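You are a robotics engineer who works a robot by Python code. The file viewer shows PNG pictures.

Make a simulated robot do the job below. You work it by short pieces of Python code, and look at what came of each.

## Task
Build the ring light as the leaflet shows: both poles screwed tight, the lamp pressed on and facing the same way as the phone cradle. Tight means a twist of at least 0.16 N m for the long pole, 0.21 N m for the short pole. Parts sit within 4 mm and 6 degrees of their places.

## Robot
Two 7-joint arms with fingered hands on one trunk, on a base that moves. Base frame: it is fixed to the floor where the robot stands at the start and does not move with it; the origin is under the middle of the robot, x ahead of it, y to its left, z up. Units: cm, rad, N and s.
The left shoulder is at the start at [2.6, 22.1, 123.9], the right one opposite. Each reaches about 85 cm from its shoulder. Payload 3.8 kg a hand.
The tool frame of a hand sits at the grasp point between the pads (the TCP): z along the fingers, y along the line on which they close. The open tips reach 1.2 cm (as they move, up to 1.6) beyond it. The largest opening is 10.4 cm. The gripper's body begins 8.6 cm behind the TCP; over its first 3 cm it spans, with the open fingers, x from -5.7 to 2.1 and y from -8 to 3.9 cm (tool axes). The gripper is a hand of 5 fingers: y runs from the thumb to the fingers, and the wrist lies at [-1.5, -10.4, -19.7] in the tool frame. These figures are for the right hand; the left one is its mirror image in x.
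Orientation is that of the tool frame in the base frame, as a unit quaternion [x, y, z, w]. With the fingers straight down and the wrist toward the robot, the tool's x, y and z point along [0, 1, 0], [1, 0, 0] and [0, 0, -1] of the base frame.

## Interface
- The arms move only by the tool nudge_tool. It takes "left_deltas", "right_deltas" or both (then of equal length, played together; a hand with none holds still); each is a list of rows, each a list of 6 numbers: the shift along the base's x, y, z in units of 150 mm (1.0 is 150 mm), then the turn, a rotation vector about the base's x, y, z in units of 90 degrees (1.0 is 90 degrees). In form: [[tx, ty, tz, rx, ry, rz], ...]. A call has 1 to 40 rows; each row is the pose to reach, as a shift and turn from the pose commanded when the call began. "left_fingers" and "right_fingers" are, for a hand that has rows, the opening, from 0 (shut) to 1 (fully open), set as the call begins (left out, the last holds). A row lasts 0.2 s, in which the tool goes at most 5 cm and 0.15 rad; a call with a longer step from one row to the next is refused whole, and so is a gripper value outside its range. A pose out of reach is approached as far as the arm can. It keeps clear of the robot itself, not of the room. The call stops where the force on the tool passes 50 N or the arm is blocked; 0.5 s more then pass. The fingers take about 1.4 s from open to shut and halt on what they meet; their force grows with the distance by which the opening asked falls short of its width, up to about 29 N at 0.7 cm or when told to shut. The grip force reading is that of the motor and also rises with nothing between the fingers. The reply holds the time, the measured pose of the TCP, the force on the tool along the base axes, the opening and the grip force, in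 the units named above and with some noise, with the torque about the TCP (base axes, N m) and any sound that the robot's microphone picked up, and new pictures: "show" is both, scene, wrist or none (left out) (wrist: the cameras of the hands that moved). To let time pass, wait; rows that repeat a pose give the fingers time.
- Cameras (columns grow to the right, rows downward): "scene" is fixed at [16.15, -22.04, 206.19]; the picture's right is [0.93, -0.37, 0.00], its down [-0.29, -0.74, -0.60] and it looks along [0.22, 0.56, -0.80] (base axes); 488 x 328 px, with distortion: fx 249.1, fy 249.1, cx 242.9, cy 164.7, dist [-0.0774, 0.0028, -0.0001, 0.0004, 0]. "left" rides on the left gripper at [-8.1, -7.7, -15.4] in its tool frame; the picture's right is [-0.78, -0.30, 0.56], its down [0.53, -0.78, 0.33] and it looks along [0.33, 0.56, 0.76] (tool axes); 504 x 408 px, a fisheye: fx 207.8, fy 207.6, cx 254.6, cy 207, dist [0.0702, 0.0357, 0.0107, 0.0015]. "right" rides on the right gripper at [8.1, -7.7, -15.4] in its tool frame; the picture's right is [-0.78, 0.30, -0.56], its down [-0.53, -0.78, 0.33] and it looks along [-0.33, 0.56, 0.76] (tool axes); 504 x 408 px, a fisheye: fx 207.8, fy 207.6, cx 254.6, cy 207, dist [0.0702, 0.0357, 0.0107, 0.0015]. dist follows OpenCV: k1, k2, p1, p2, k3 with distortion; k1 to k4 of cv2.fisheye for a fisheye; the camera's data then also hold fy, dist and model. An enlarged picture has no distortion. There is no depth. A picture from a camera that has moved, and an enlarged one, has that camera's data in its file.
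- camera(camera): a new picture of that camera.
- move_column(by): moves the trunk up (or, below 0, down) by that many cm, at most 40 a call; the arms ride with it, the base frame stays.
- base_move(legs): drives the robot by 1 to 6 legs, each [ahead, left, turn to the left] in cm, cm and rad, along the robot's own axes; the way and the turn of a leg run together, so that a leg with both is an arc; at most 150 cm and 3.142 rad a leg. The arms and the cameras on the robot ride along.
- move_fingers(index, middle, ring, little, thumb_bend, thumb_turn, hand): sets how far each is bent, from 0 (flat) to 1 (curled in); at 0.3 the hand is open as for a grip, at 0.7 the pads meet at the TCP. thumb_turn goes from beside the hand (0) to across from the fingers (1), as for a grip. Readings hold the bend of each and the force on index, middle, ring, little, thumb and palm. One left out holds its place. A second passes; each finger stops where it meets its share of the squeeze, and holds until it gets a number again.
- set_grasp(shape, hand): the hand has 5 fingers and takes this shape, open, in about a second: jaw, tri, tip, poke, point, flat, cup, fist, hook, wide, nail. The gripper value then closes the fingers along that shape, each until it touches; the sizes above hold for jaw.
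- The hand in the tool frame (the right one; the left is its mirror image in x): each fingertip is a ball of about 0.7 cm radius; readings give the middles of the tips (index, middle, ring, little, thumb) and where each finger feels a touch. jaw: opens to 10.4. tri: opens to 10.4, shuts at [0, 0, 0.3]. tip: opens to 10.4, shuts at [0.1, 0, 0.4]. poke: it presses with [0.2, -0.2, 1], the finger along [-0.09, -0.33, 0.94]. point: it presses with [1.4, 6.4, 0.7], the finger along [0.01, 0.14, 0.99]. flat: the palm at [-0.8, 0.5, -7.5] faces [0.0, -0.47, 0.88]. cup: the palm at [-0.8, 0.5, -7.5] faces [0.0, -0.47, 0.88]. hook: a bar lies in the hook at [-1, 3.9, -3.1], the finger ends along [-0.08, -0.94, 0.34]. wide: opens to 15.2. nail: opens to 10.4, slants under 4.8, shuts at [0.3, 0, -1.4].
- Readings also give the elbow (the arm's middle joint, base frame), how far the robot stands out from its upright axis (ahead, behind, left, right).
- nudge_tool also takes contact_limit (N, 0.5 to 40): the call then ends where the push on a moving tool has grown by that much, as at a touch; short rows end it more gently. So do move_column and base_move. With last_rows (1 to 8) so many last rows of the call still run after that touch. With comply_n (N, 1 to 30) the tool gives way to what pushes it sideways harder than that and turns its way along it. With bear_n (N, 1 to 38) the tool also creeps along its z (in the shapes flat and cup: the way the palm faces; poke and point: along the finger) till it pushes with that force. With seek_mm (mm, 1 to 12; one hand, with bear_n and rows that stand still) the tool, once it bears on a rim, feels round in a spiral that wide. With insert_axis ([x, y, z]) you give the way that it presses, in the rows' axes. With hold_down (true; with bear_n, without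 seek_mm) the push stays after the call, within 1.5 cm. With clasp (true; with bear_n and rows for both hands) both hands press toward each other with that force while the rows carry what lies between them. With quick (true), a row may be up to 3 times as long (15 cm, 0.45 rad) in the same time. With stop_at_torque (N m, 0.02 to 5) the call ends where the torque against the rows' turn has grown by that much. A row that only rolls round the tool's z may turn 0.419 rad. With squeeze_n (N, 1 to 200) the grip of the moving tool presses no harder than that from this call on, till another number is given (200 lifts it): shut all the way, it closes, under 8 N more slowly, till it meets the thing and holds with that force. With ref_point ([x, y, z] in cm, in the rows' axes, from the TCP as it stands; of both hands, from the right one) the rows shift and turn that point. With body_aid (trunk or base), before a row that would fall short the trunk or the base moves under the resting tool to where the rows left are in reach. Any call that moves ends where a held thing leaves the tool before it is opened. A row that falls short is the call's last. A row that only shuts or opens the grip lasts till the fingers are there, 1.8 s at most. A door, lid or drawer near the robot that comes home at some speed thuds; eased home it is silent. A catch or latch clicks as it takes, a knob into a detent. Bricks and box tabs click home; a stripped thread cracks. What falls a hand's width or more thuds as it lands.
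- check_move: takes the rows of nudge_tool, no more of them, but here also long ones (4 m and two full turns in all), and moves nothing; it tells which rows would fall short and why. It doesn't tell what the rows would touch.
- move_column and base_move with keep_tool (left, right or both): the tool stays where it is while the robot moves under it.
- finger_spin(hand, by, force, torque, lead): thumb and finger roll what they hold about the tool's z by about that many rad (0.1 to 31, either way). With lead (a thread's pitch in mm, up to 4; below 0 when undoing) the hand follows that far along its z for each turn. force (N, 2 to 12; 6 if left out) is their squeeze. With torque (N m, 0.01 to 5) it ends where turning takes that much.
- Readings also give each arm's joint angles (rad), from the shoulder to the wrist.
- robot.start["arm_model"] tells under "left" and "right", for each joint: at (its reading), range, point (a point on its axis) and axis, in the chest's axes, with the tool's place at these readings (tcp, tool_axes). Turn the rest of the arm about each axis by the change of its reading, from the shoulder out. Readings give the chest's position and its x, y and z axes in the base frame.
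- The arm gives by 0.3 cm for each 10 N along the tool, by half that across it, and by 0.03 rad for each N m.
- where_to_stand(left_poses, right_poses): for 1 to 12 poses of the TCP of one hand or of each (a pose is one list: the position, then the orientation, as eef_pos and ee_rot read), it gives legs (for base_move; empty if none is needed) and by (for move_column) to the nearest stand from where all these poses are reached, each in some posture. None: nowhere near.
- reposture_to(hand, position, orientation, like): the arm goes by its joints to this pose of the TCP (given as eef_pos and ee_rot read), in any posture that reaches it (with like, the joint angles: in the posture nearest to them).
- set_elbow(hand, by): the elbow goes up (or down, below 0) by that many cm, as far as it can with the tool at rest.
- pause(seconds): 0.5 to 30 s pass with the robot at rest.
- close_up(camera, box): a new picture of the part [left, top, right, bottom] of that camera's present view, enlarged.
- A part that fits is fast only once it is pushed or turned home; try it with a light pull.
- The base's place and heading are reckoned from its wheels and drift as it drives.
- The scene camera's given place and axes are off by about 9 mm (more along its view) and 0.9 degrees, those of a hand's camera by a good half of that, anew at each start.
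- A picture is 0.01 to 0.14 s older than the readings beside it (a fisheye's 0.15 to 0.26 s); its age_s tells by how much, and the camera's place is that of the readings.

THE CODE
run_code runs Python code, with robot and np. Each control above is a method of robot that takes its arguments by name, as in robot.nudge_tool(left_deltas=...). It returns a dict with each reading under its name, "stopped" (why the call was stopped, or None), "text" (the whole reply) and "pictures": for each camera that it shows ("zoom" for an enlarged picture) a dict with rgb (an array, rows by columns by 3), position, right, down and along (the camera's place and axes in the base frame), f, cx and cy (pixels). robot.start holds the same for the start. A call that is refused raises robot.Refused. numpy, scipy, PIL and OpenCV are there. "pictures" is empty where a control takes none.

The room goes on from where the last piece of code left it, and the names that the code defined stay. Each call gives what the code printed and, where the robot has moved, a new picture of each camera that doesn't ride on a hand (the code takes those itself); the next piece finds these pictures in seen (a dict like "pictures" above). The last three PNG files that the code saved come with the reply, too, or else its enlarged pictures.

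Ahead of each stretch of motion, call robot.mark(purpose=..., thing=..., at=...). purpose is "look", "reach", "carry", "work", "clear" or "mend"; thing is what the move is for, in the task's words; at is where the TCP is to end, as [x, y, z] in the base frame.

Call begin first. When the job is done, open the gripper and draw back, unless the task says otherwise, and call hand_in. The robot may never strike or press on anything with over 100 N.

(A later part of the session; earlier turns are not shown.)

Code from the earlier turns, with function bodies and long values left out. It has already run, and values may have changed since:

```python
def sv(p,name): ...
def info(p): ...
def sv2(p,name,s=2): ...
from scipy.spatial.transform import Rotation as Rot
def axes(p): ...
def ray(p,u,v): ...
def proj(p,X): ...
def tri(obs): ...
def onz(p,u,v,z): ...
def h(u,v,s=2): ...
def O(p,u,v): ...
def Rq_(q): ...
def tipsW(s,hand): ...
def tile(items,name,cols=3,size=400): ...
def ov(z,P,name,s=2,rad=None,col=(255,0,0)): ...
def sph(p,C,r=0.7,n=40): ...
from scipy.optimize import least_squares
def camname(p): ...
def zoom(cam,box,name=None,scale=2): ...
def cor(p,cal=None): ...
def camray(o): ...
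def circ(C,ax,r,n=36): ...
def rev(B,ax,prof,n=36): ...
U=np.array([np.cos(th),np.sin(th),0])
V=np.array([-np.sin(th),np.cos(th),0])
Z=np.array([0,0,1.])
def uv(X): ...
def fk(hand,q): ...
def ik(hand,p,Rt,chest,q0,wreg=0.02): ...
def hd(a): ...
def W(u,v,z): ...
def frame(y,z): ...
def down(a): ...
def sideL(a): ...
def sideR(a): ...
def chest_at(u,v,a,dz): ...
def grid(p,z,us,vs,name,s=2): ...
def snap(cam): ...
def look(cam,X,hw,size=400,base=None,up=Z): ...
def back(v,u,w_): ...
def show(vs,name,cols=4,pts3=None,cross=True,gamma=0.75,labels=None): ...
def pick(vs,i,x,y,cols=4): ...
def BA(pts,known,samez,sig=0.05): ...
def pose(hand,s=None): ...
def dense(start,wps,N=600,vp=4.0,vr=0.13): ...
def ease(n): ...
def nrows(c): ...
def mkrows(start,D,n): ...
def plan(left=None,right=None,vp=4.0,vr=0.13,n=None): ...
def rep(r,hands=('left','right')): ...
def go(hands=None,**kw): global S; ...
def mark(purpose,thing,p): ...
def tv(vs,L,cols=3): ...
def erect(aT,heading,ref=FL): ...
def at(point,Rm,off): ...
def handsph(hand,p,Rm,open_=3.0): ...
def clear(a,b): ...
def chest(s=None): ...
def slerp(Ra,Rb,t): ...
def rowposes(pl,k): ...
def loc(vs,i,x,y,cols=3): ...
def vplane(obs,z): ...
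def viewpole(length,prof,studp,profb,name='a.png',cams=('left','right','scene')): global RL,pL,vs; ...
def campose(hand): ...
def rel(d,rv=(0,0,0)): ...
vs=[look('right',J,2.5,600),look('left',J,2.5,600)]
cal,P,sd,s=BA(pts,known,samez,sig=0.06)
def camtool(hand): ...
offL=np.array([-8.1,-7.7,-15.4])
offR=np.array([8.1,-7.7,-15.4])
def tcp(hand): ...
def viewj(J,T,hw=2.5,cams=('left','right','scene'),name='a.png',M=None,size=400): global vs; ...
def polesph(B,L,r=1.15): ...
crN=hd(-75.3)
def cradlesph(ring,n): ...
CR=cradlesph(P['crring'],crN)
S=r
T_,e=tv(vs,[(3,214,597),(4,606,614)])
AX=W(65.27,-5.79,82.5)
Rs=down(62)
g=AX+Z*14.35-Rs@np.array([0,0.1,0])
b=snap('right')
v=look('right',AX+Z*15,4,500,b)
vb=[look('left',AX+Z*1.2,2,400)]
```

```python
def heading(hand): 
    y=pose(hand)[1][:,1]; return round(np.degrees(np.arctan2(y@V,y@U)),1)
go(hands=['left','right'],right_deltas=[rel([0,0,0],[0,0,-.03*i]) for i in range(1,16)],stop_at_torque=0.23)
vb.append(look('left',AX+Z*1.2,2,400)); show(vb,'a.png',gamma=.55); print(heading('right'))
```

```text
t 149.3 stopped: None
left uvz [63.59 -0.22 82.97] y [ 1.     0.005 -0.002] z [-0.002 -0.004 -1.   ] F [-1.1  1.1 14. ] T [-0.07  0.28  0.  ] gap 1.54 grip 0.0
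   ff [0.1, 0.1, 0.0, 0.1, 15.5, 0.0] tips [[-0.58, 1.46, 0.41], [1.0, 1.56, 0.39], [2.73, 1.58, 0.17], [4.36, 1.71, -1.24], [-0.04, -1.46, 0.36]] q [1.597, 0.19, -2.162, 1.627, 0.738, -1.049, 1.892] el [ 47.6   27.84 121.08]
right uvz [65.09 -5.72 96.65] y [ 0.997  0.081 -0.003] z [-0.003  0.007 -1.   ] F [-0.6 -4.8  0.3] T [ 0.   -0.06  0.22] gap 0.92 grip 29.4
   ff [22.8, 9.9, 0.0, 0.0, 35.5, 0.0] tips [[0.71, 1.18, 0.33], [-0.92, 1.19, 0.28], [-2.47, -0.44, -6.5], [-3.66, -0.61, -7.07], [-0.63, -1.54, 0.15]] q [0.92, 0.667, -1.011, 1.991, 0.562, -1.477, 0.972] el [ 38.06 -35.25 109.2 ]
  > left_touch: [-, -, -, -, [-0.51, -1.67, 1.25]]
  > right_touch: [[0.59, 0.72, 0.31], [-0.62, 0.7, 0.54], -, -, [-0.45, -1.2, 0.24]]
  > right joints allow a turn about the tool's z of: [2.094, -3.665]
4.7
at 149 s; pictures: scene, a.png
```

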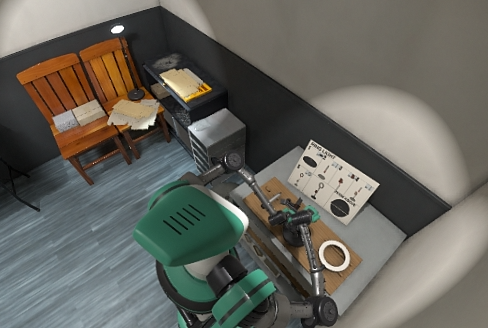

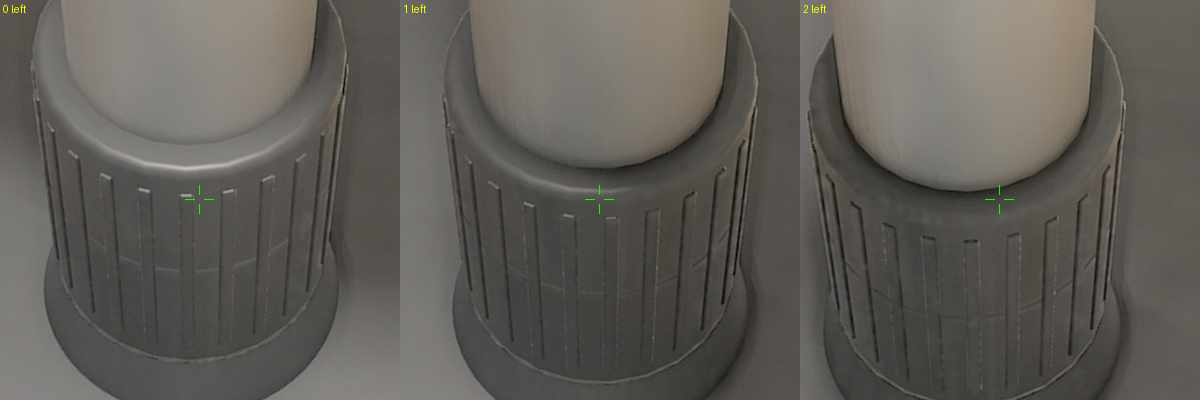

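```python
CAMR={}
for k,p in (('left',snap('left')),('right',snap('right'))):
    p_,R_=pose(k); CAMR[k]=(axes(p)@R_,p)
def vcam(hand,p_,R_):
    A,p=CAMR[hand]; q={k:v for k,v in p.items() if k!='rgb'}; q['position']=p_+R_@(offL if hand=='left' else offR); q['right'],q['down'],q['along']=A@R_.T; return q
def tilt(Rm,axis,deg): return Rot.from_rotvec(np.array(axis)*np.radians(deg)).as_matrix()@Rm
for a,t,tp in ((65,15,W(70,-20,94)),(70,20,W(72,-19,95)),(60,25,W(72,-19,98))):
    Rw=tilt(down(a),hd(a-120),t); c=vcam('right',tp,Rw)
    q,e,el,wr,mg=ik('right',tp,Rw,chest(),np.array(S['right_joint angles']))
    print(uv(c['position']),proj(c,[AX+Z*z for z in (0,15,20,32)]).round(0).tolist(),q.round(2),uv(el).round(0),uv(wr).round(0))
ring=P['crring']; print(uv(ring))
```

```text
[ 56.44 -25.63 106.1 ] [[162.0, 172.0], [226.0, 97.0], [260.0, 62.0], [370.0, -34.0]] [ 0.72  0.96 -0.7   1.56  1.7  -0.95 -1.  ] [ 31. -42. 111.] [ 63. -33. 111.]
[ 58.22 -26.44 105.81] [[147.0, 179.0], [214.0, 104.0], [249.0, 70.0], [356.0, -17.0]] [ 0.77  0.89 -0.71  1.45  1.82 -0.98 -1.19] [ 33. -41. 110.] [ 65. -33. 111.]
[ 56.37 -24.37 107.43] [[115.0, 193.0], [178.0, 118.0], [212.0, 84.0], [321.0, -5.0]] [ 0.72  1.02 -0.71  1.65  1.77 -0.73 -0.98] [ 30. -43. 112.] [ 62. -33. 112.]
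[74.68 10.29 81.2 ]
at 149 s; pictures: none, as the robot has not moved
```

```python
PS=polesph(AX,18.4)
pR,RR=pose('right'); pL,RL=pose('left')
Rwait=(W(69,-20,95),down(62))
cg=ring.copy(); cg[2]=80.65
pl=plan(right=[(pR+Z*6.3,down(12)),(W(66.5,-12,103.5),down(40)),(W(68.3,-18,99),down(56)),Rwait],
        left=[(pL+W(0,1.0,2.0),down(0)),(W(66.5,7,88.5),down(7)),(W(72,11.3,88.5),down(13)),(cg+Z*6,down(14.7))])
for a,b in zip(rowposes(pl,'left'),rowposes(pl,'right')):
    Lh=handsph('left',*a,1.6); Rh=handsph('right',*b,2.7)
    print(uv(a[0]),uv(b[0]),'LR',clear(Lh,Rh)[0],'Rpole',clear(Rh,PS)[0],'Lpole',clear(Lh,PS)[0],'Lcr',clear(Lh,CR))
print(clear(handsph('left',cg+Z*6,down(14.7),6),CR),clear(handsph('left',cg,down(14.7),3),CR))
print(robot.check_move(**pl)['text'][:100])
```

```text
[63.52  0.3  84.18] [65.09 -5.72 98.84] LR 1.8 Rpole 0.7 Lpole 2.6 Lcr (np.float64(5.3), 20, 5)
[63.94  1.76 85.98] [ 65.09  -5.72 102.78] LR 2.1 Rpole 1.3 Lpole 4.2 Lcr (np.float64(5.3), 17, 5)
[64.73  3.58 87.31] [ 65.2   -6.26 103.19] LR 1.5 Rpole 1.4 Lpole 4.3 Lcr (np.float64(5.1), 14, 5)
[65.7   5.55 88.23] [ 65.54  -7.87 103.38] LR 3.2 Rpole 1.5 Lpole 3.9 Lcr (np.float64(4.9), 14, 5)
[66.89  7.59 88.5 ] [ 66.02 -10.03 103.47] LR 6.6 Rpole 2.4 Lpole 3.7 Lcr (np.float64(5.0), 13, 5)
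[68.44  9.41 88.5 ] [ 66.57 -12.27 103.48] LR 7.9 Rpole 3.8 Lpole 3.9 Lcr (np.float64(5.0), 13, 5)
[70.3 10.9 88.5] [ 67.4  -15.14 101.87] LR 10.2 Rpole 5.9 Lpole 4.4 Lcr (np.float64(5.5), 13, 5)
[72.55 11.13 88.35] [ 68.26 -17.87  99.17] LR 12.1 Rpole 7.4 Lpole 4.4 Lcr (np.float64(5.2), 13, 17)
[74.01 10.6  87.25] [ 68.79 -19.43  96.47] LR 12.9 Rpole 8.7 Lpole 3.9 Lcr (np.float64(4.2), 13, 23)
[74.68 10.29 86.65] [ 69. -20.  95.] LR 13.1 Rpole 9.2 Lpole 3.8 Lcr (np.float64(3.8), 13, 23)
(np.float64(5.0), 13, 29) (np.float64(2.5), 8, 5)
every row is in reach
left fingertips at the last pose, as now bent (base frame): [[69.8, 32.2, 85.4
at 149 s; pictures: scene
```

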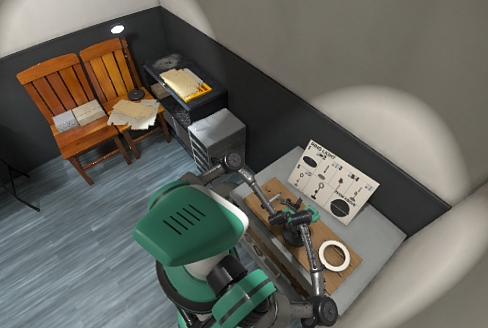

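```python
mark('clear','long pole',Rwait[0])
go(right_deltas=[[0]*6,rel([0,0,1.5]),rel([0,0,4]),rel([0,0,6.3],[0,0,.1])],right_fingers=0.42)
pL,RL=pose('left')
mark('reach','phone cradle',cg)
pl=plan(right=[(W(66.5,-12,103.5),down(40)),(W(68.3,-18,99),down(56)),Rwait],
        left=[(pL+W(0,1.0,2.0),down(0)),(W(66.5,7,88.5),down(7)),(W(72,11.3,88.5),down(13)),(cg+Z*5,down(14.7))])
go(**pl)
r=robot.set_grasp(shape='tri',hand='left'); S=r; rep(r,['left'])
L7=snap('left'); R7=snap('right'); S7=snap('scene')
vs=[look('left',ring,2.5,400,L7),look('right',ring,2.5,400,R7),look('scene',ring,2.5,400,S7)]+[look(c,AX+Z*17,2.5,400,b) for c,b in (('right',R7),('scene',S7))]+[look('right',AX,2.5,400,R7)]
show(vs,'a.png',cols=3,gamma=.6); sv2(L7,'b.png',1)
```

```text
t 152.8 stopped: None
right uvz [ 64.93  -5.51 102.84] y [ 0.985  0.173 -0.001] z [-0.003  0.013 -1.   ] F [ 0.2  0.8 -0.3] T [-0.02  0.01  0.  ] gap 4.42 grip 0.1
   ff [0.0, 0.0, 0.1, 0.1, 0.1, 0.0] tips [[0.9, 2.88, 0.42], [-0.94, 2.89, 0.39], [-2.45, -0.72, -5.64], [-3.72, -0.84, -6.15], [-0.03, -3.04, 0.33]] q [1.007, 0.667, -0.922, 2.023, 0.712, -1.548, 0.855] el [ 39.35 -35.4  110.83]
  > left_touch: [[-0.94, 1.66, 1.14], -, -, -, [-0.38, -1.83, 1.24]]
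  > right joints allow a turn about the tool's z of: [2.269, -3.491]
t 155.1 stopped: None
left uvz [74.55 10.45 85.15] y [0.968 0.253 0.001] z [ 0.     0.003 -1.   ] F [-0.4 -0.4  0.3] T [-0.01  0.01 -0.01] gap 1.66 grip 0.1
   ff [0.1, 0.0, 0.1, 0.0, 0.0, 0.0] tips [[-0.58, 1.46, 0.41], [1.0, 1.56, 0.39], [2.73, 1.58, 0.17], [4.36, 1.71, -1.24], [-0.04, -1.6, 0.26]] q [1.58, 0.339, -2.077, 1.372, 0.874, -0.998, 1.695] el [ 47.01  31.93 121.  ]
right uvz [ 69.06 -20.02  95.03] y [ 0.473  0.881 -0.002] z [ 0.001 -0.003 -1.   ] F [ 0.3  0.  -0.3] T [-0.02 -0.04  0.04] gap 4.42 grip 0.0
   ff [0.0, 0.0, 0.0, 0.1, 0.0, 0.0] tips [[0.9, 2.88, 0.42], [-0.94, 2.89, 0.39], [-2.45, -0.72, -5.64], [-3.72, -0.84, -6.15], [-0.03, -3.04, 0.33]] q [0.878, 0.888, -0.777, 1.524, 1.522, -1.196, -0.716] el [ 34.78 -40.71 111.62]
  > left joints allow a turn about the tool's z of: [0.698, -1.222]
  > right joints allow a turn about the tool's z of: [3.491, -2.094]
t 156.0 stopped: None
left uvz [74.54 10.45 85.14] y [0.968 0.253 0.001] z [ 0.     0.003 -1.   ] F [ 0.3  0.2 -0.5] T [-0.02 -0.02  0.01] gap 9.73 grip 0.1
   ff [0.0, 0.0, 0.0, 0.1, 0.1, 0.0] tips [[-0.87, 5.81, 0.35], [0.91, 5.66, 0.37], [2.49, -0.65, -5.16], [3.54, -0.83, -5.95], [-0.07, -5.91, 0.2]] q [1.58, 0.339, -2.079, 1.375, 0.871, -1.0, 1.696] el [ 46.97  32.14 120.88]
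at 162 s; pictures: scene, a.png, b.png
```

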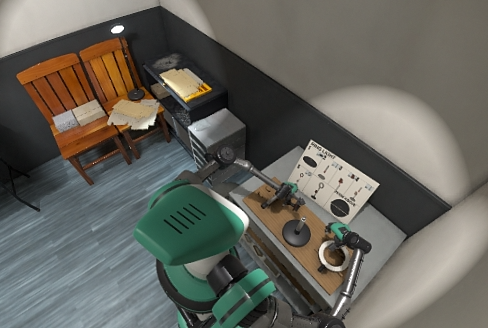

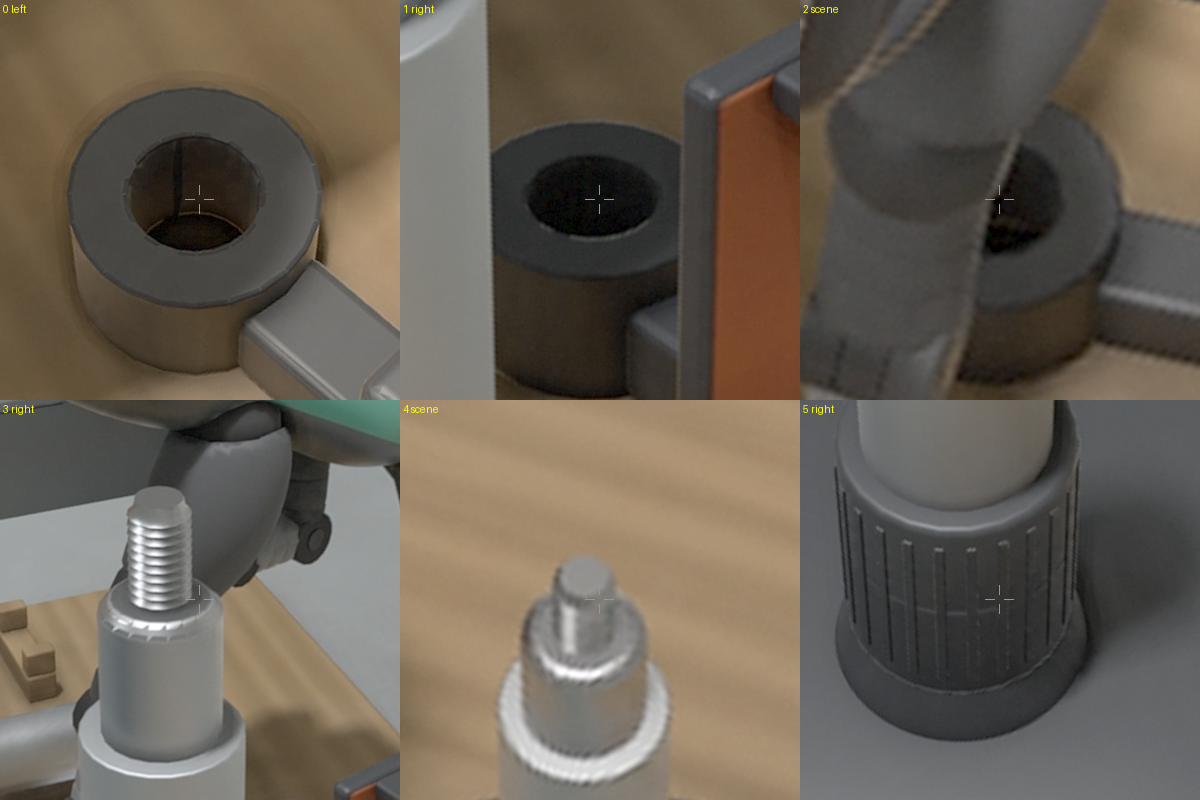

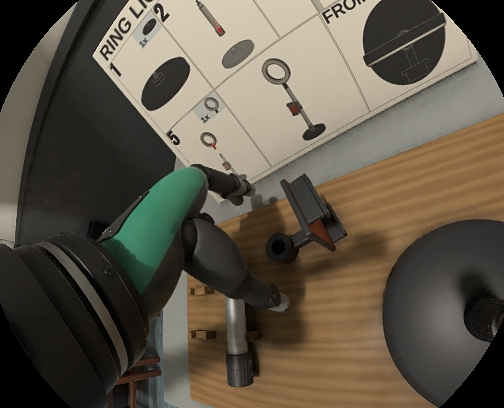

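```python
T_,e=tv(vs,[(3,159,498),(4,586,577)]); print('pole top',uv(T_),e)
cg=W(74.66,10.36,80.68)
mark('reach','phone cradle',cg)
go(**plan(left=[(cg,down(14.7))],vp=1.2),left_fingers=0.48)
go(left_deltas=[[0]*6],left_fingers=0.0,squeeze_n=20)
vs=[look('left',ring+crN*2+Z,6,500),look('right',ring+crN*2+Z,6,500)]; show(vs,'a.png',gamma=.6,pts3=rev(ring,Z,[(0,1.6),(0,.85)]))
```

```text
pole top [ 64.73  -5.81 101.03] [0.01, 0.01]
t 163.5 stopped: None
left uvz [74.64 10.32 80.56] y [0.968 0.253 0.001] z [ 0.     0.003 -1.   ] F [0.3 1.5 0. ] T [-0.01  0.    0.  ] gap 4.63 grip 0.0
   ff [0.1, 0.1, 0.1, 0.0, 0.1, 0.0] tips [[-0.88, 3.13, 0.38], [0.75, 3.18, 0.39], [2.49, -0.75, -5.6], [3.57, -0.77, -6.18], [0.06, -3.0, 0.38]] q [1.489, 0.279, -2.108, 1.253, 0.824, -0.93, 1.728] el [ 46.61  30.61 118.35]
  > left joints allow a turn about the tool's z of: [0.698, -1.047]
t 165.3 stopped: None
left uvz [74.65 10.35 80.57] y [0.968 0.253 0.001] z [ 0.     0.003 -1.   ] F [-0.2  1.2  0. ] T [ 0.03 -0.02  0.01] gap 2.09 grip 19.8
   ff [10.0, 8.0, 0.1, 0.1, 19.1, 0.0] tips [[-1.02, 1.72, 0.38], [0.94, 1.76, 0.37], [2.42, -0.69, -6.1], [3.64, -0.82, -6.69], [-0.04, -2.07, 0.24]] q [1.489, 0.279, -2.108, 1.255, 0.824, -0.932, 1.728] el [ 46.61  30.61 118.35]
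  > left_mean force: [0.21, -0.07, 0.18]
  > left_touch: [[-0.82, 1.27, 0.37], [0.83, 1.32, 0.45], -, -, [-0.01, -1.65, 0.31]]
  > right_mean force: [0.34, 0.25, 0.18]
  > left joints allow a turn about the tool's z of: [0.698, -1.047]
at 165 s; pictures: scene, a.png
```

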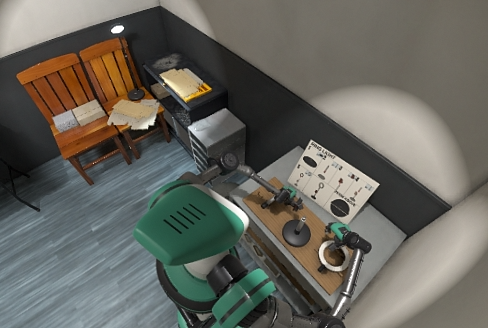

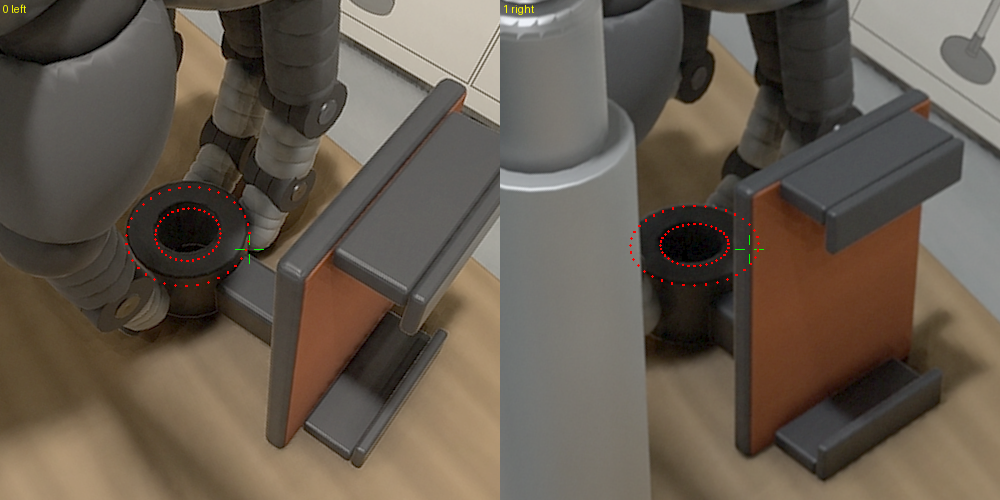

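```python
AX=W(64.75,-5.75,82.55); PS=polesph(AX,18.4)
hovC=(AX+Z*20.6+hd(-30)*0.05,down(-30))
pl=plan(left=[(W(74.4,10.2,90),down(12)),(W(72.3,7,101.5),down(-3)),(W(67.5,-1.5,104.6),down(-22)),hovC])
for a in rowposes(pl,'left'):
    Cs=cradlesph(a[0]+a[1]@np.array([0,0,-.65]),-a[1][:,0]); Lh=handsph('left',*a,2); Rh=handsph('right',*pose('right'),3)
    print(uv(a[0]),clear(Cs,PS)[0],clear(Lh,PS)[0],clear(Lh,Rh)[0],clear(Cs,Rh)[0])
ok=robot.check_move(**pl)['text']; print(ok[:100])
if ok.startswith('every row'):
    mark('carry','phone cradle',hovC[0])
    go(**pl)
    pL,RL=pose('left'); rc=pL+RL@np.array([0,-.05,-.65])
    b={c:snap(c) for c in ('left','right','scene')}
    vs=[look(c,rc-Z*1.8,3.5,400,b[c]) for c in b]+[look(c,rc+hd(-120)*3+Z,7,400,b[c]) for c in b]
    show(vs,'a.png',cols=3,gamma=.6,cross=False,pts3=np.vstack([rev(rc,-RL[:,2],[(0,1.6),(0,.85),(-1.9,1.6)]),rev(AX,Z,[(15.1,1.1),(17.0,.8),(18.4,.3)])]))
```

```text
[74.64 10.34 82.71] 11.0 3.7 12.6 19.3
[74.54 10.29 86.6 ] 10.8 3.9 13.3 17.8
[74.38 10.18 90.48] 10.8 5.6 14.0 17.0
[74.01  9.68 94.32] 9.7 8.0 15.2 16.3
[73.38  8.73 98.03] 8.3 10.9 16.7 15.3
[ 72.36   7.1  101.39] 6.0 11.7 18.3 14.0
[ 70.9    4.54 103.11] 3.1 9.7 17.0 11.6
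[ 69.1    1.29 104.23] 1.3 6.8 14.9 8.8
[ 67.17  -2.05 104.57] 1.9 4.0 11.3 6.4
[ 65.57  -4.59 103.79] 3.3 1.7 8.4 5.8
[ 64.79  -5.77 103.15] 4.3 1.1 7.1 5.8
every row is in reach
left fingertips at the last pose, as now bent (base frame): [[65.1, 12.2, 102.
t 168.0 stopped: None
left uvz [ 65.02  -5.82 103.12] y [ 0.869 -0.495 -0.003] z [-0.001  0.004 -1.   ] F [-0.3 -0.2 -1.6] T [ 0.04 -0.03  0.01] gap 2.07 grip 20.4
   ff [11.5, 9.0, 0.0, 0.0, 19.6, 0.0] tips [[-0.78, 1.65, 0.5], [0.94, 1.76, 0.37], [2.53, -0.37, -6.57], [3.71, -0.57, -7.08], [-0.04, -2.07, 0.24]] q [1.868, 0.311, -1.868, 1.71, 1.196, -0.941, 1.079] el [ 46.41  30.91 129.91]
  > left_touch: [[-0.77, 1.27, 0.43], [0.83, 1.24, 0.41], -, -, [-0.02, -1.51, 0.27]]
  > left joints allow a turn about the tool's z of: [2.094, -1.92]
at 168 s; pictures: scene, a.png
```

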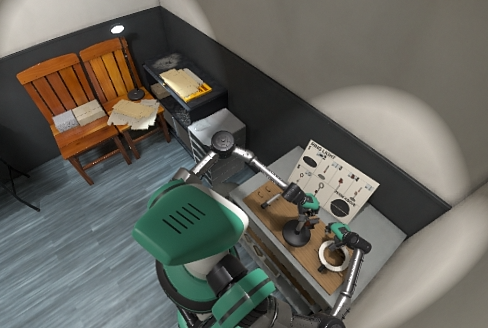

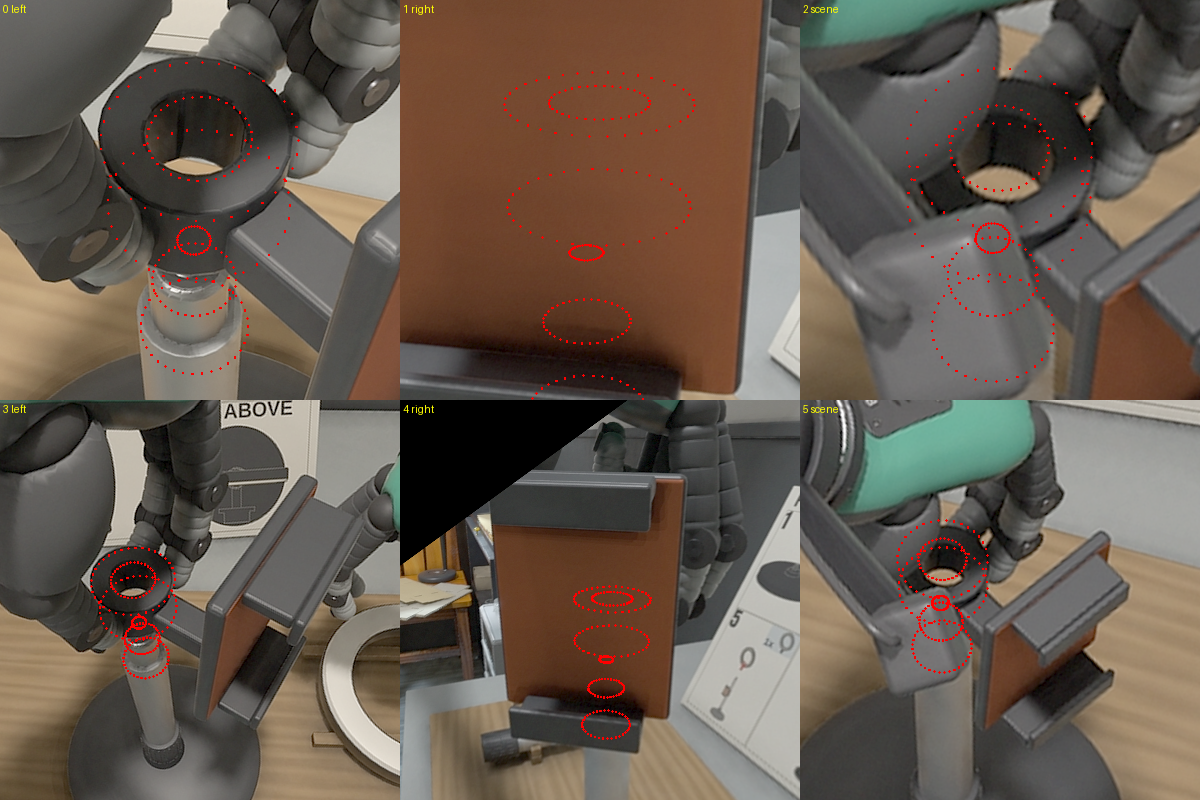

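```python
n_=-RL[:,0]; t_=np.cross(Z,n_)
cN=rc+n_*5.3-t_*2.65+Z*5.3; cF=rc+n_*5.3+t_*2.65+Z*5.3; bN=rc+n_*4.7-t_*2.65-Z*2.4; bF=rc+n_*4.7+t_*2.65-Z*2.4
vs=[look(c,X,2,300,b[c]) for c in b for X in (cN,cF,bN,bF if c=='right' else rc)]
show(vs,'a.png',cols=4,gamma=.6)
```

```text
at 168 s; pictures: a.png
```

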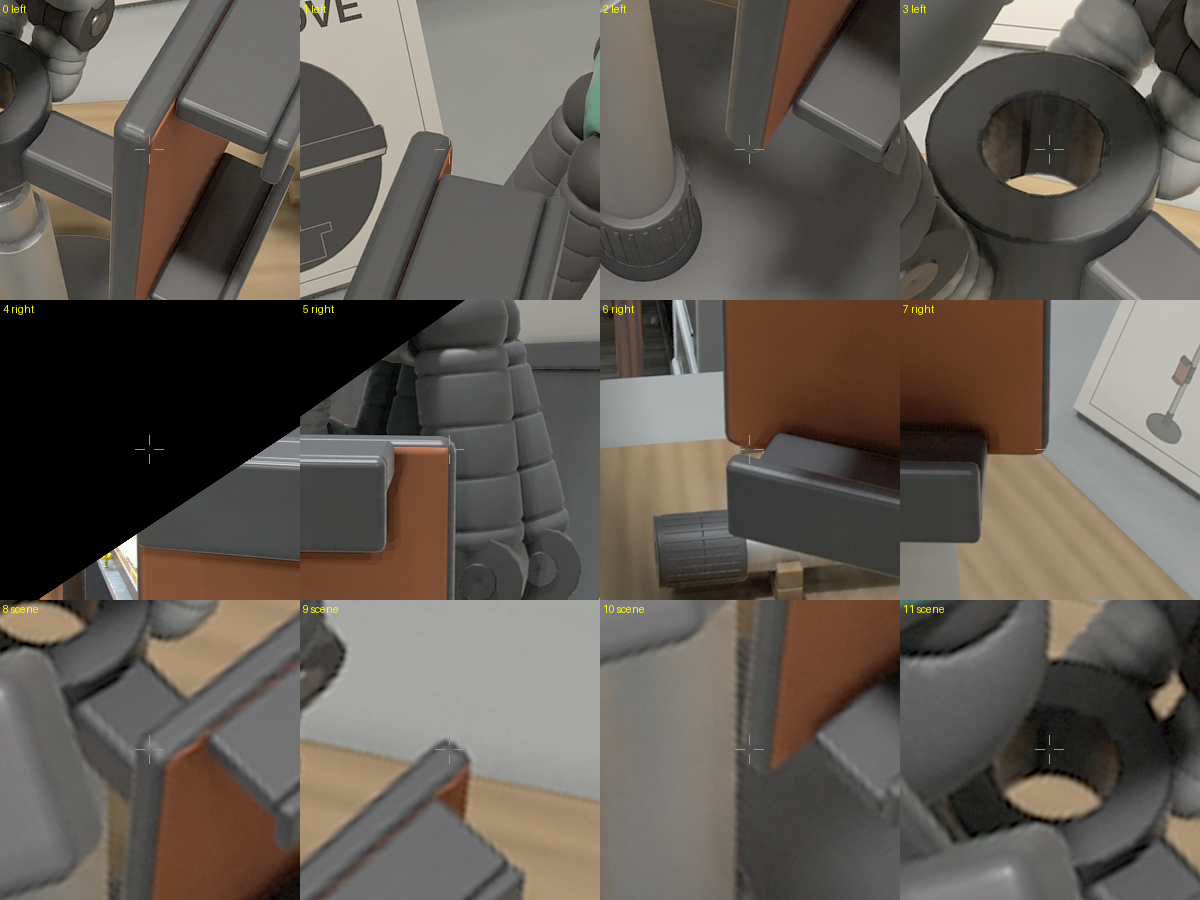

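```python
tN,e1=tv(vs,[(0,150,141),(8,165,768)],4); tF,e2=tv(vs,[(1,452,146),(5,447,449),(9,469,765)],4); bN_,e3=tv(vs,[(2,765,149),(6,729,440),(10,771,771)],4)
rc_,e4=tv(vs,[(3,1044,145),(11,1057,765)],4)
print(uv(tN),e1,uv(tF),e2,uv(bN_),e3,uv(rc_),e4,uv(rc))
obs=[(0,150,141,0),(8,165,768,0),(1,452,146,1),(5,447,449,1),(9,469,765,1),(2,765,149,2),(6,729,440,2),(10,771,771,2),(7,1043,451,3),(3,1044,145,4),(11,1057,765,4)]
def crmodel(x):
    Rm=Rot.from_rotvec(x[3:6]).as_matrix()@np.c_[n_,t_,Z]; d,w,zt,zb=x[6:10]
    return x[:3]+np.array([[d,-w,zt],[d,w,zt],[d,-w,zb],[d,w,zb],[0,0,0]])@Rm.T,Rm
def res(x):
    Q,_=crmodel(x); r=[]
    for i,a,c,k in obs:
        v,a,c=loc(vs,i,a,c,4); off={'left':np.zeros(2),'right':x[10:12],'scene':x[12:14]}[v['cam']]
        r+=list((proj(v,Q[k])[0]+off-[a,c])/2)
    return np.r_[r,(x[6:10]-[5.15,2.55,5.72,-1.92])/0.07,x[10:14]/8]
s_=least_squares(res,np.r_[rc,0,0,0,5.15,2.55,5.72,-1.92,0,0,0,0]); Q,Rc=crmodel(s_.x)
print(uv(s_.x[:3]),s_.x[6:].round(2),s_.cost); print('up',np.degrees(np.c_[n_,t_].T@Rc[:,2]).round(1),'heading',np.degrees(np.arctan2(Rc[:,0]@V,Rc[:,0]@U)))
vv=[look('left',AX+Z*15.5,2.5,500,b['left']),look('right',AX+Z*10,5,500,b['right'])]
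show(vv,'a.png',gamma=.6,pts3=np.vstack([rev(s_.x[:3],Rc[:,2],[(0,1.6),(0,.85),(-1.95,.85),(-1.95,1.6)]),rev(AX,Z,[(8,1.1),(15.1,1.1),(17.0,.8),(18.4,.3)])]))
```

```text
[ 60.34  -9.19 108.49] [0.18, 0.18] [ 64.56 -11.87 109.08] [0.16, 0.03, 0.16] [ 60.09  -8.87 101.69] [0.17, 0.05, 0.16] [ 64.11  -6.08 105.03] [0.13, 0.13] [ 64.98  -5.79 103.77]
[ 65.12  -5.7  103.66] [  5.18   2.67   5.68  -1.84 -12.37  -0.95  11.03  21.08] 15.390574961455918
up [2.7 0.6] heading -119.98877160956991
at 168 s; pictures: a.png
```

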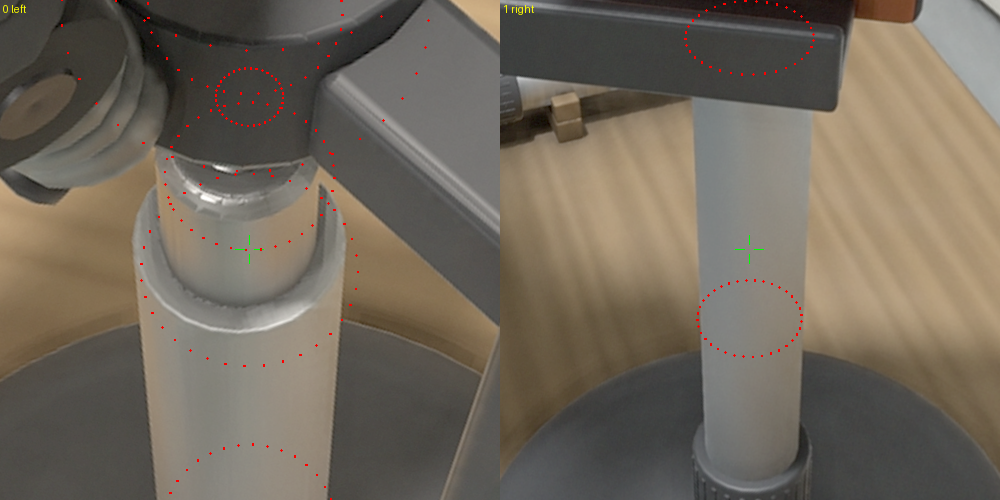

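```python
rb=s_.x[:3]-1.95*Rc[:,2]; rv=np.cross(Rc[:,2],Z); print(uv(rb),np.degrees(rv))
pL,RL=pose('left'); mark('carry','phone cradle',pL-4.05*Z)
rows=[rel(W(-.045,.035,-.4),rv*.5),rel(W(-.09,.07,-1.0),rv)]+[rel(W(-.09,.07,-z),rv) for z in np.arange(1.4,4.5,.25)]
z0=pL[2]
go(left_deltas=rows,ref_point=(RL@np.array([0,-.05,1.3])).tolist(),contact_limit=4)
print('dz',pose('left')[0][2]-z0)
vs=[look('left',AX+Z*16.5,3.5,500),look('scene',AX+Z*16.5,3.5,500)]; show(vs,'a.png',gamma=.6,cross=False)
```

```text
[ 65.15  -5.6  101.71] [-2.90441601  0.00405013  0.        ]
t 171.3 stopped: None
left uvz [64.77 -5.66 98.86] y [ 0.868 -0.496  0.008] z [-0.018 -0.048 -0.999] F [ 0.3 -0.3  0.5] T [-0.02 -0.02  0.04] gap 2.08 grip 19.9
   ff [11.7, 9.6, 0.0, 0.0, 19.7, 0.0] tips [[-0.78, 1.65, 0.5], [0.94, 1.76, 0.37], [2.53, -0.37, -6.57], [3.71, -0.57, -7.08], [-0.04, -2.07, 0.24]] q [1.775, 0.333, -1.894, 1.714, 1.093, -0.862, 1.131] el [ 46.82  31.55 127.52]
  > left_touch: [[-0.71, 1.26, 0.42], [0.85, 1.35, 0.43], -, -, [0.1, -1.62, 0.23]]
  > left joints allow a turn about the tool's z of: [2.094, -2.094]
dz -4.260000000000005
at 171 s; pictures: scene, a.png
```

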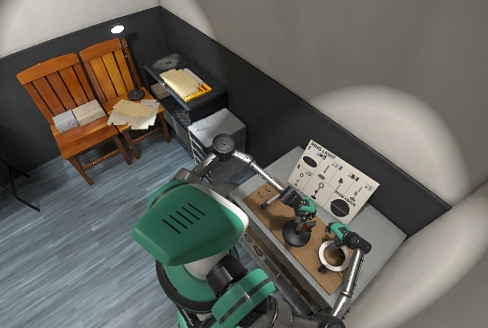

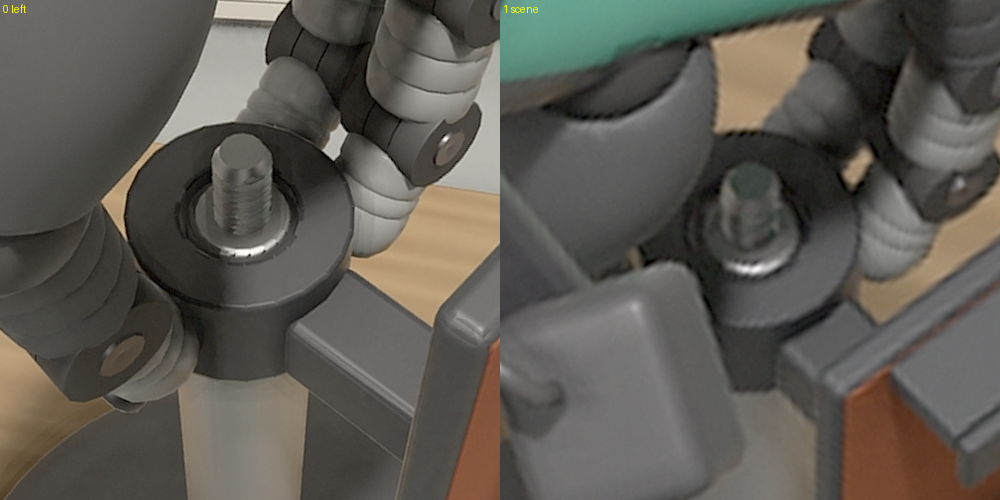

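```python
CR=cradlesph(AX+Z*17,hd(-120))
pL,RL=pose('left')
mark('clear','phone cradle',pL+Z*4.5)
go(left_deltas=[[0]*6,rel([0,0,1.5]),rel([0,0,4.2])],left_fingers=0.48)
pL,RL=pose('left')
sg=W(68.0,16.71,81.62)
pl=plan(left=[(W(65.3,0,104),down(-8)),(W(66.5,11,99),down(35)),(W(67.7,16.5,91),down(75)),(sg+Z*3.5,down(90.4))])
for a in rowposes(pl,'left'):
    Lh=handsph('left',*a,3.2); print(uv(a[0]),clear(Lh,PS),clear(Lh,CR))
ok=robot.check_move(**pl)['text']; print(ok[:300])
show([look('left',AX+Z*17+hd(-120)*2,6,500),look('scene',AX+Z*17+hd(-120)*2,6,500)],'a.png',gamma=.6,cross=False)
```

```text
t 173.9 stopped: None
left uvz [ 64.74  -5.56 103.09] y [ 0.868 -0.496  0.008] z [-0.018 -0.048 -0.999] F [-0.1  0.6  0.3] T [-0.01  0.02 -0.02] gap 4.95 grip 0.0
   ff [0.1, 0.1, 0.0, 0.1, 0.0, 0.1] tips [[-0.74, 3.18, 0.36], [0.79, 3.18, 0.43], [2.47, -0.75, -5.6], [3.55, -0.81, -6.19], [-0.03, -3.3, 0.33]] q [1.864, 0.347, -1.862, 1.733, 1.206, -0.899, 1.084] el [ 46.19  32.26 129.56]
  > left joints allow a turn about the tool's z of: [2.094, -2.094]
[ 64.84  -4.56 103.42] (np.float64(1.8), 13, 25) (np.float64(5.1), 13, 27)
[ 65.02  -2.75 103.81] (np.float64(2.5), 13, 25) (np.float64(6.5), 9, 5)
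[ 65.2   -0.92 103.98] (np.float64(3.9), 13, 25) (np.float64(7.8), 9, 5)
[ 65.39   0.93 103.94] (np.float64(5.6), 13, 25) (np.float64(9.1), 9, 5)
[ 65.58   2.9  103.52] (np.float64(7.3), 10, 25) (np.float64(10.4), 8, 5)
[ 65.76   4.92 102.76] (np.float64(8.6), 10, 25) (np.float64(11.5), 11, 5)
[ 65.95   6.9  101.78] (np.float64(9.9), 10, 25) (np.float64(11.1), 11, 5)
[ 66.16   8.73 100.67] (np.float64(10.8), 9, 25) (np.float64(11.0), 11, 5)
[66.38 10.33 99.53] (np.float64(11.7), 9, 25) (np.float64(11.2), 11, 5)
[66.63 11.66 98.45] (np.float64(11.3), 11, 25) (np.float64(11.7), 11, 5)
[66.9  12.96 97.29] (np.float64(11.1), 11, 25) (np.float64(12.6), 11, 11)
[67.16 14.18 96.01] (np.float64(11.2), 11, 25) (np.float64(13.5), 0, 5)
[67.4  15.25 94.58] (np.float64(11.6), 11, 25) (np.float64(13.0), 0, 5)
[67.58 16.05 92.95] (np.float64(11.1), 0, 25) (np.float64(12.4), 0, 5)
[67.7  16.49 91.11] (np.float64(9.7), 0, 25) (np.float64(11.8), 0, 5)
[67.81 16.66 88.72] (np.float64(8.0), 0, 25) (np.float64(11.2), 0, 5)
[67.94 16.72 86.36] (np.float64(6.7), 0, 25) (np.float64(11.0), 0, 5)
[68.   16.71 85.12] (np.float64(6.3), 0, 25) (np.float64(11.1), 0, 5)
every row is in reach
left fingertips at the last pose, as now bent (base frame): [[59.9, 39.2, 84.5], [58.4, 38.7, 84.6], [57.9, 34.5, 90.6], [56.9, 34.0, 91.2], [61.1, 32.7, 84.6]]
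at 174 s; pictures: scene, a.png
```

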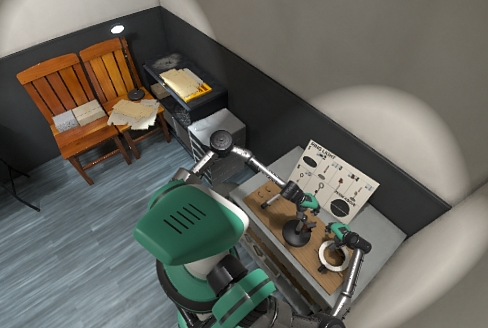

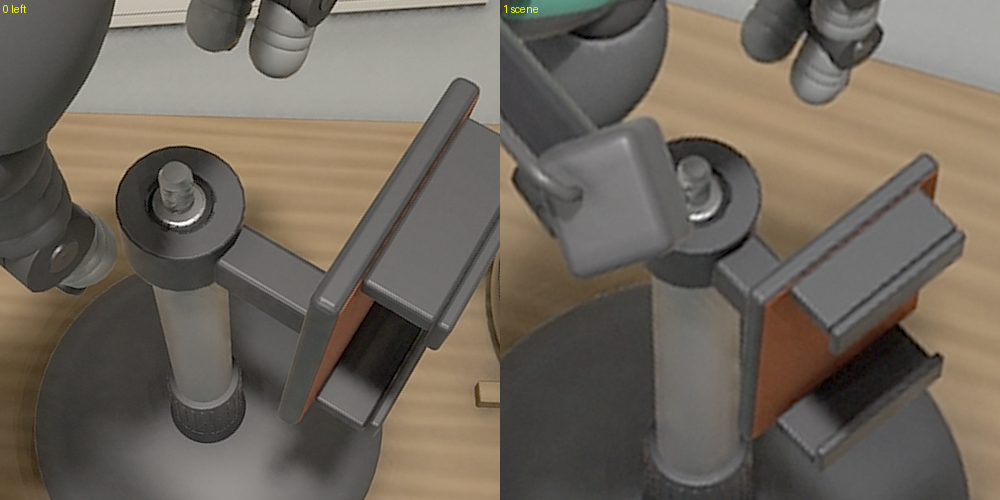

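```python
mark('reach','short pole',sg)
go(**pl,left_fingers=0.42)
L8=snap('left'); R8=snap('right')
profS=[(0,1.35),(.15,1.45),(3.2,1.45),(12.8,1.1),(14.65,.45)]
tl=tipsW(S,'left')
M=np.vstack([rev(P['Shole'],P['Stip']-P['Shole'],profS)]+[sph(cor(L8),c,.6,20) for c in tl[[0,1,4]]])
show([look('left',W(69,16.7,82),8,600,L8),look('scene',W(69,16.7,82),8,600)],'a.png',pts3=M,gamma=.6)
vl=[look('left',P[k],2.2,250,L8) for k in ('Stip','rD','rB','bFL')]; show(vl,'b.png')
```

```text
t 178.6 stopped: None
left uvz [67.99 16.67 85.02] y [-0.007  1.     0.002] z [ 0.     0.002 -1.   ] F [ 0.4 -0.1 -0.5] T [ 0.02 -0.01  0.  ] gap 4.39 grip 0.1
   ff [0.0, 0.0, 0.0, 0.0, 0.1, 0.0] tips [[-0.88, 3.03, 0.42], [0.89, 2.84, 0.4], [2.47, -0.75, -5.6], [3.55, -0.81, -6.19], [0.06, -2.91, 0.31]] q [1.492, 0.215, -1.995, 1.155, 1.281, -1.655, 2.606] el [ 47.37  28.46 119.43]
  > left joints allow a turn about the tool's z of: [2.094, -0.873]
at 179 s; pictures: scene, a.png, b.png
```

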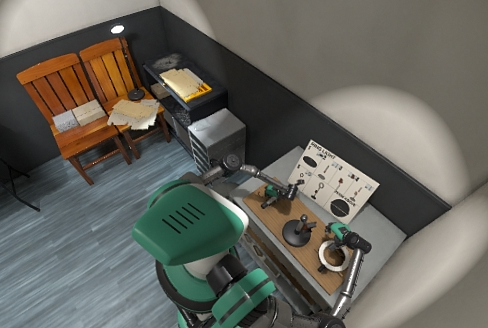

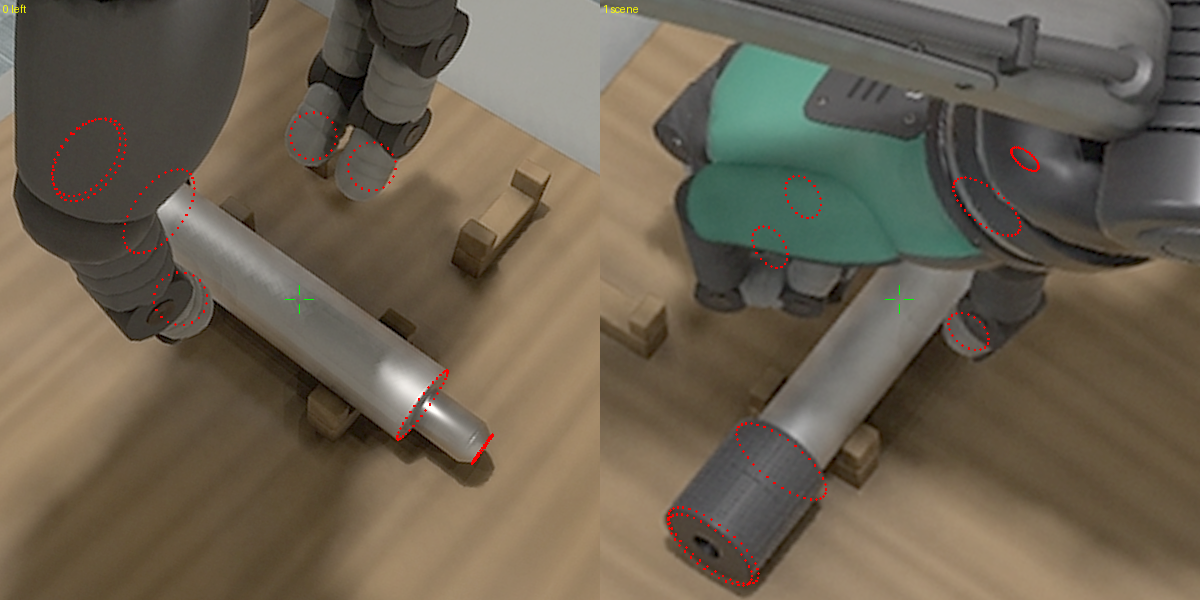

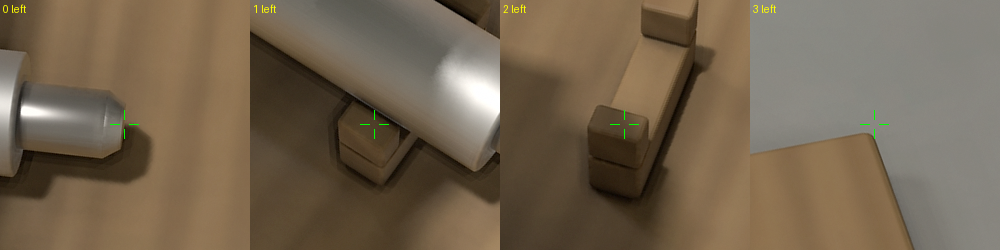

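```python
go(left_deltas=[rel(W(0,.02,-z)) for z in (1.0,2.2,3.1,3.5)])
go(left_deltas=[[0]*6],left_fingers=0.0,squeeze_n=14)
L8=snap('left')
M=rev(P['Shole'],P['Stip']-P['Shole'],profS)
show([look('left',W(69,16.7,82),8,600,L8),look('scene',W(69,16.7,82),8,600)],'a.png',pts3=M,gamma=.6)
```

```text
t 179.9 stopped: None
left uvz [67.95 16.61 81.55] y [-0.007  1.     0.002] z [ 0.     0.002 -1.   ] F [ 0.1  0.5 -0.4] T [0.   0.   0.01] gap 4.39 grip 0.1
   ff [0.0, 0.0, 0.0, 0.0, 0.1, 0.0] tips [[-0.88, 3.03, 0.42], [0.89, 2.84, 0.4], [2.47, -0.75, -5.6], [3.55, -0.81, -6.19], [0.06, -2.91, 0.31]] q [1.415, 0.173, -2.005, 1.059, 1.246, -1.604, 2.592] el [ 46.59  27.27 117.22]
  > left joints allow a turn about the tool's z of: [2.269, -0.698]
t 182.3 stopped: None
left uvz [67.98 16.62 81.5 ] y [-0.007  1.     0.002] z [ 0.     0.002 -1.   ] F [ 0.4  0.4 -0.2] T [-0.   -0.01 -0.02] gap 1.7 grip 14.3
   ff [6.4, 5.8, 0.1, 0.0, 12.0, 0.0] tips [[-0.79, 1.69, 0.42], [0.91, 1.71, 0.37], [2.53, -0.68, -6.08], [3.59, -0.71, -6.7], [-0.01, -1.5, 0.29]] q [1.415, 0.171, -2.005, 1.056, 1.244, -1.604, 2.592] el [ 46.71  27.36 117.  ]
  > left_mean force: [-0.17, 0.51, 0.16]
  > left_touch: [[-0.87, 1.3, 0.29], [0.96, 1.19, 0.26], -, -, [0.05, -0.9, 0.25]]
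  > right_mean force: [-0.18, -0.01, -0.02]
  > left joints allow a turn about the tool's z of: [2.269, -0.698]
at 182 s; pictures: scene, a.png
```

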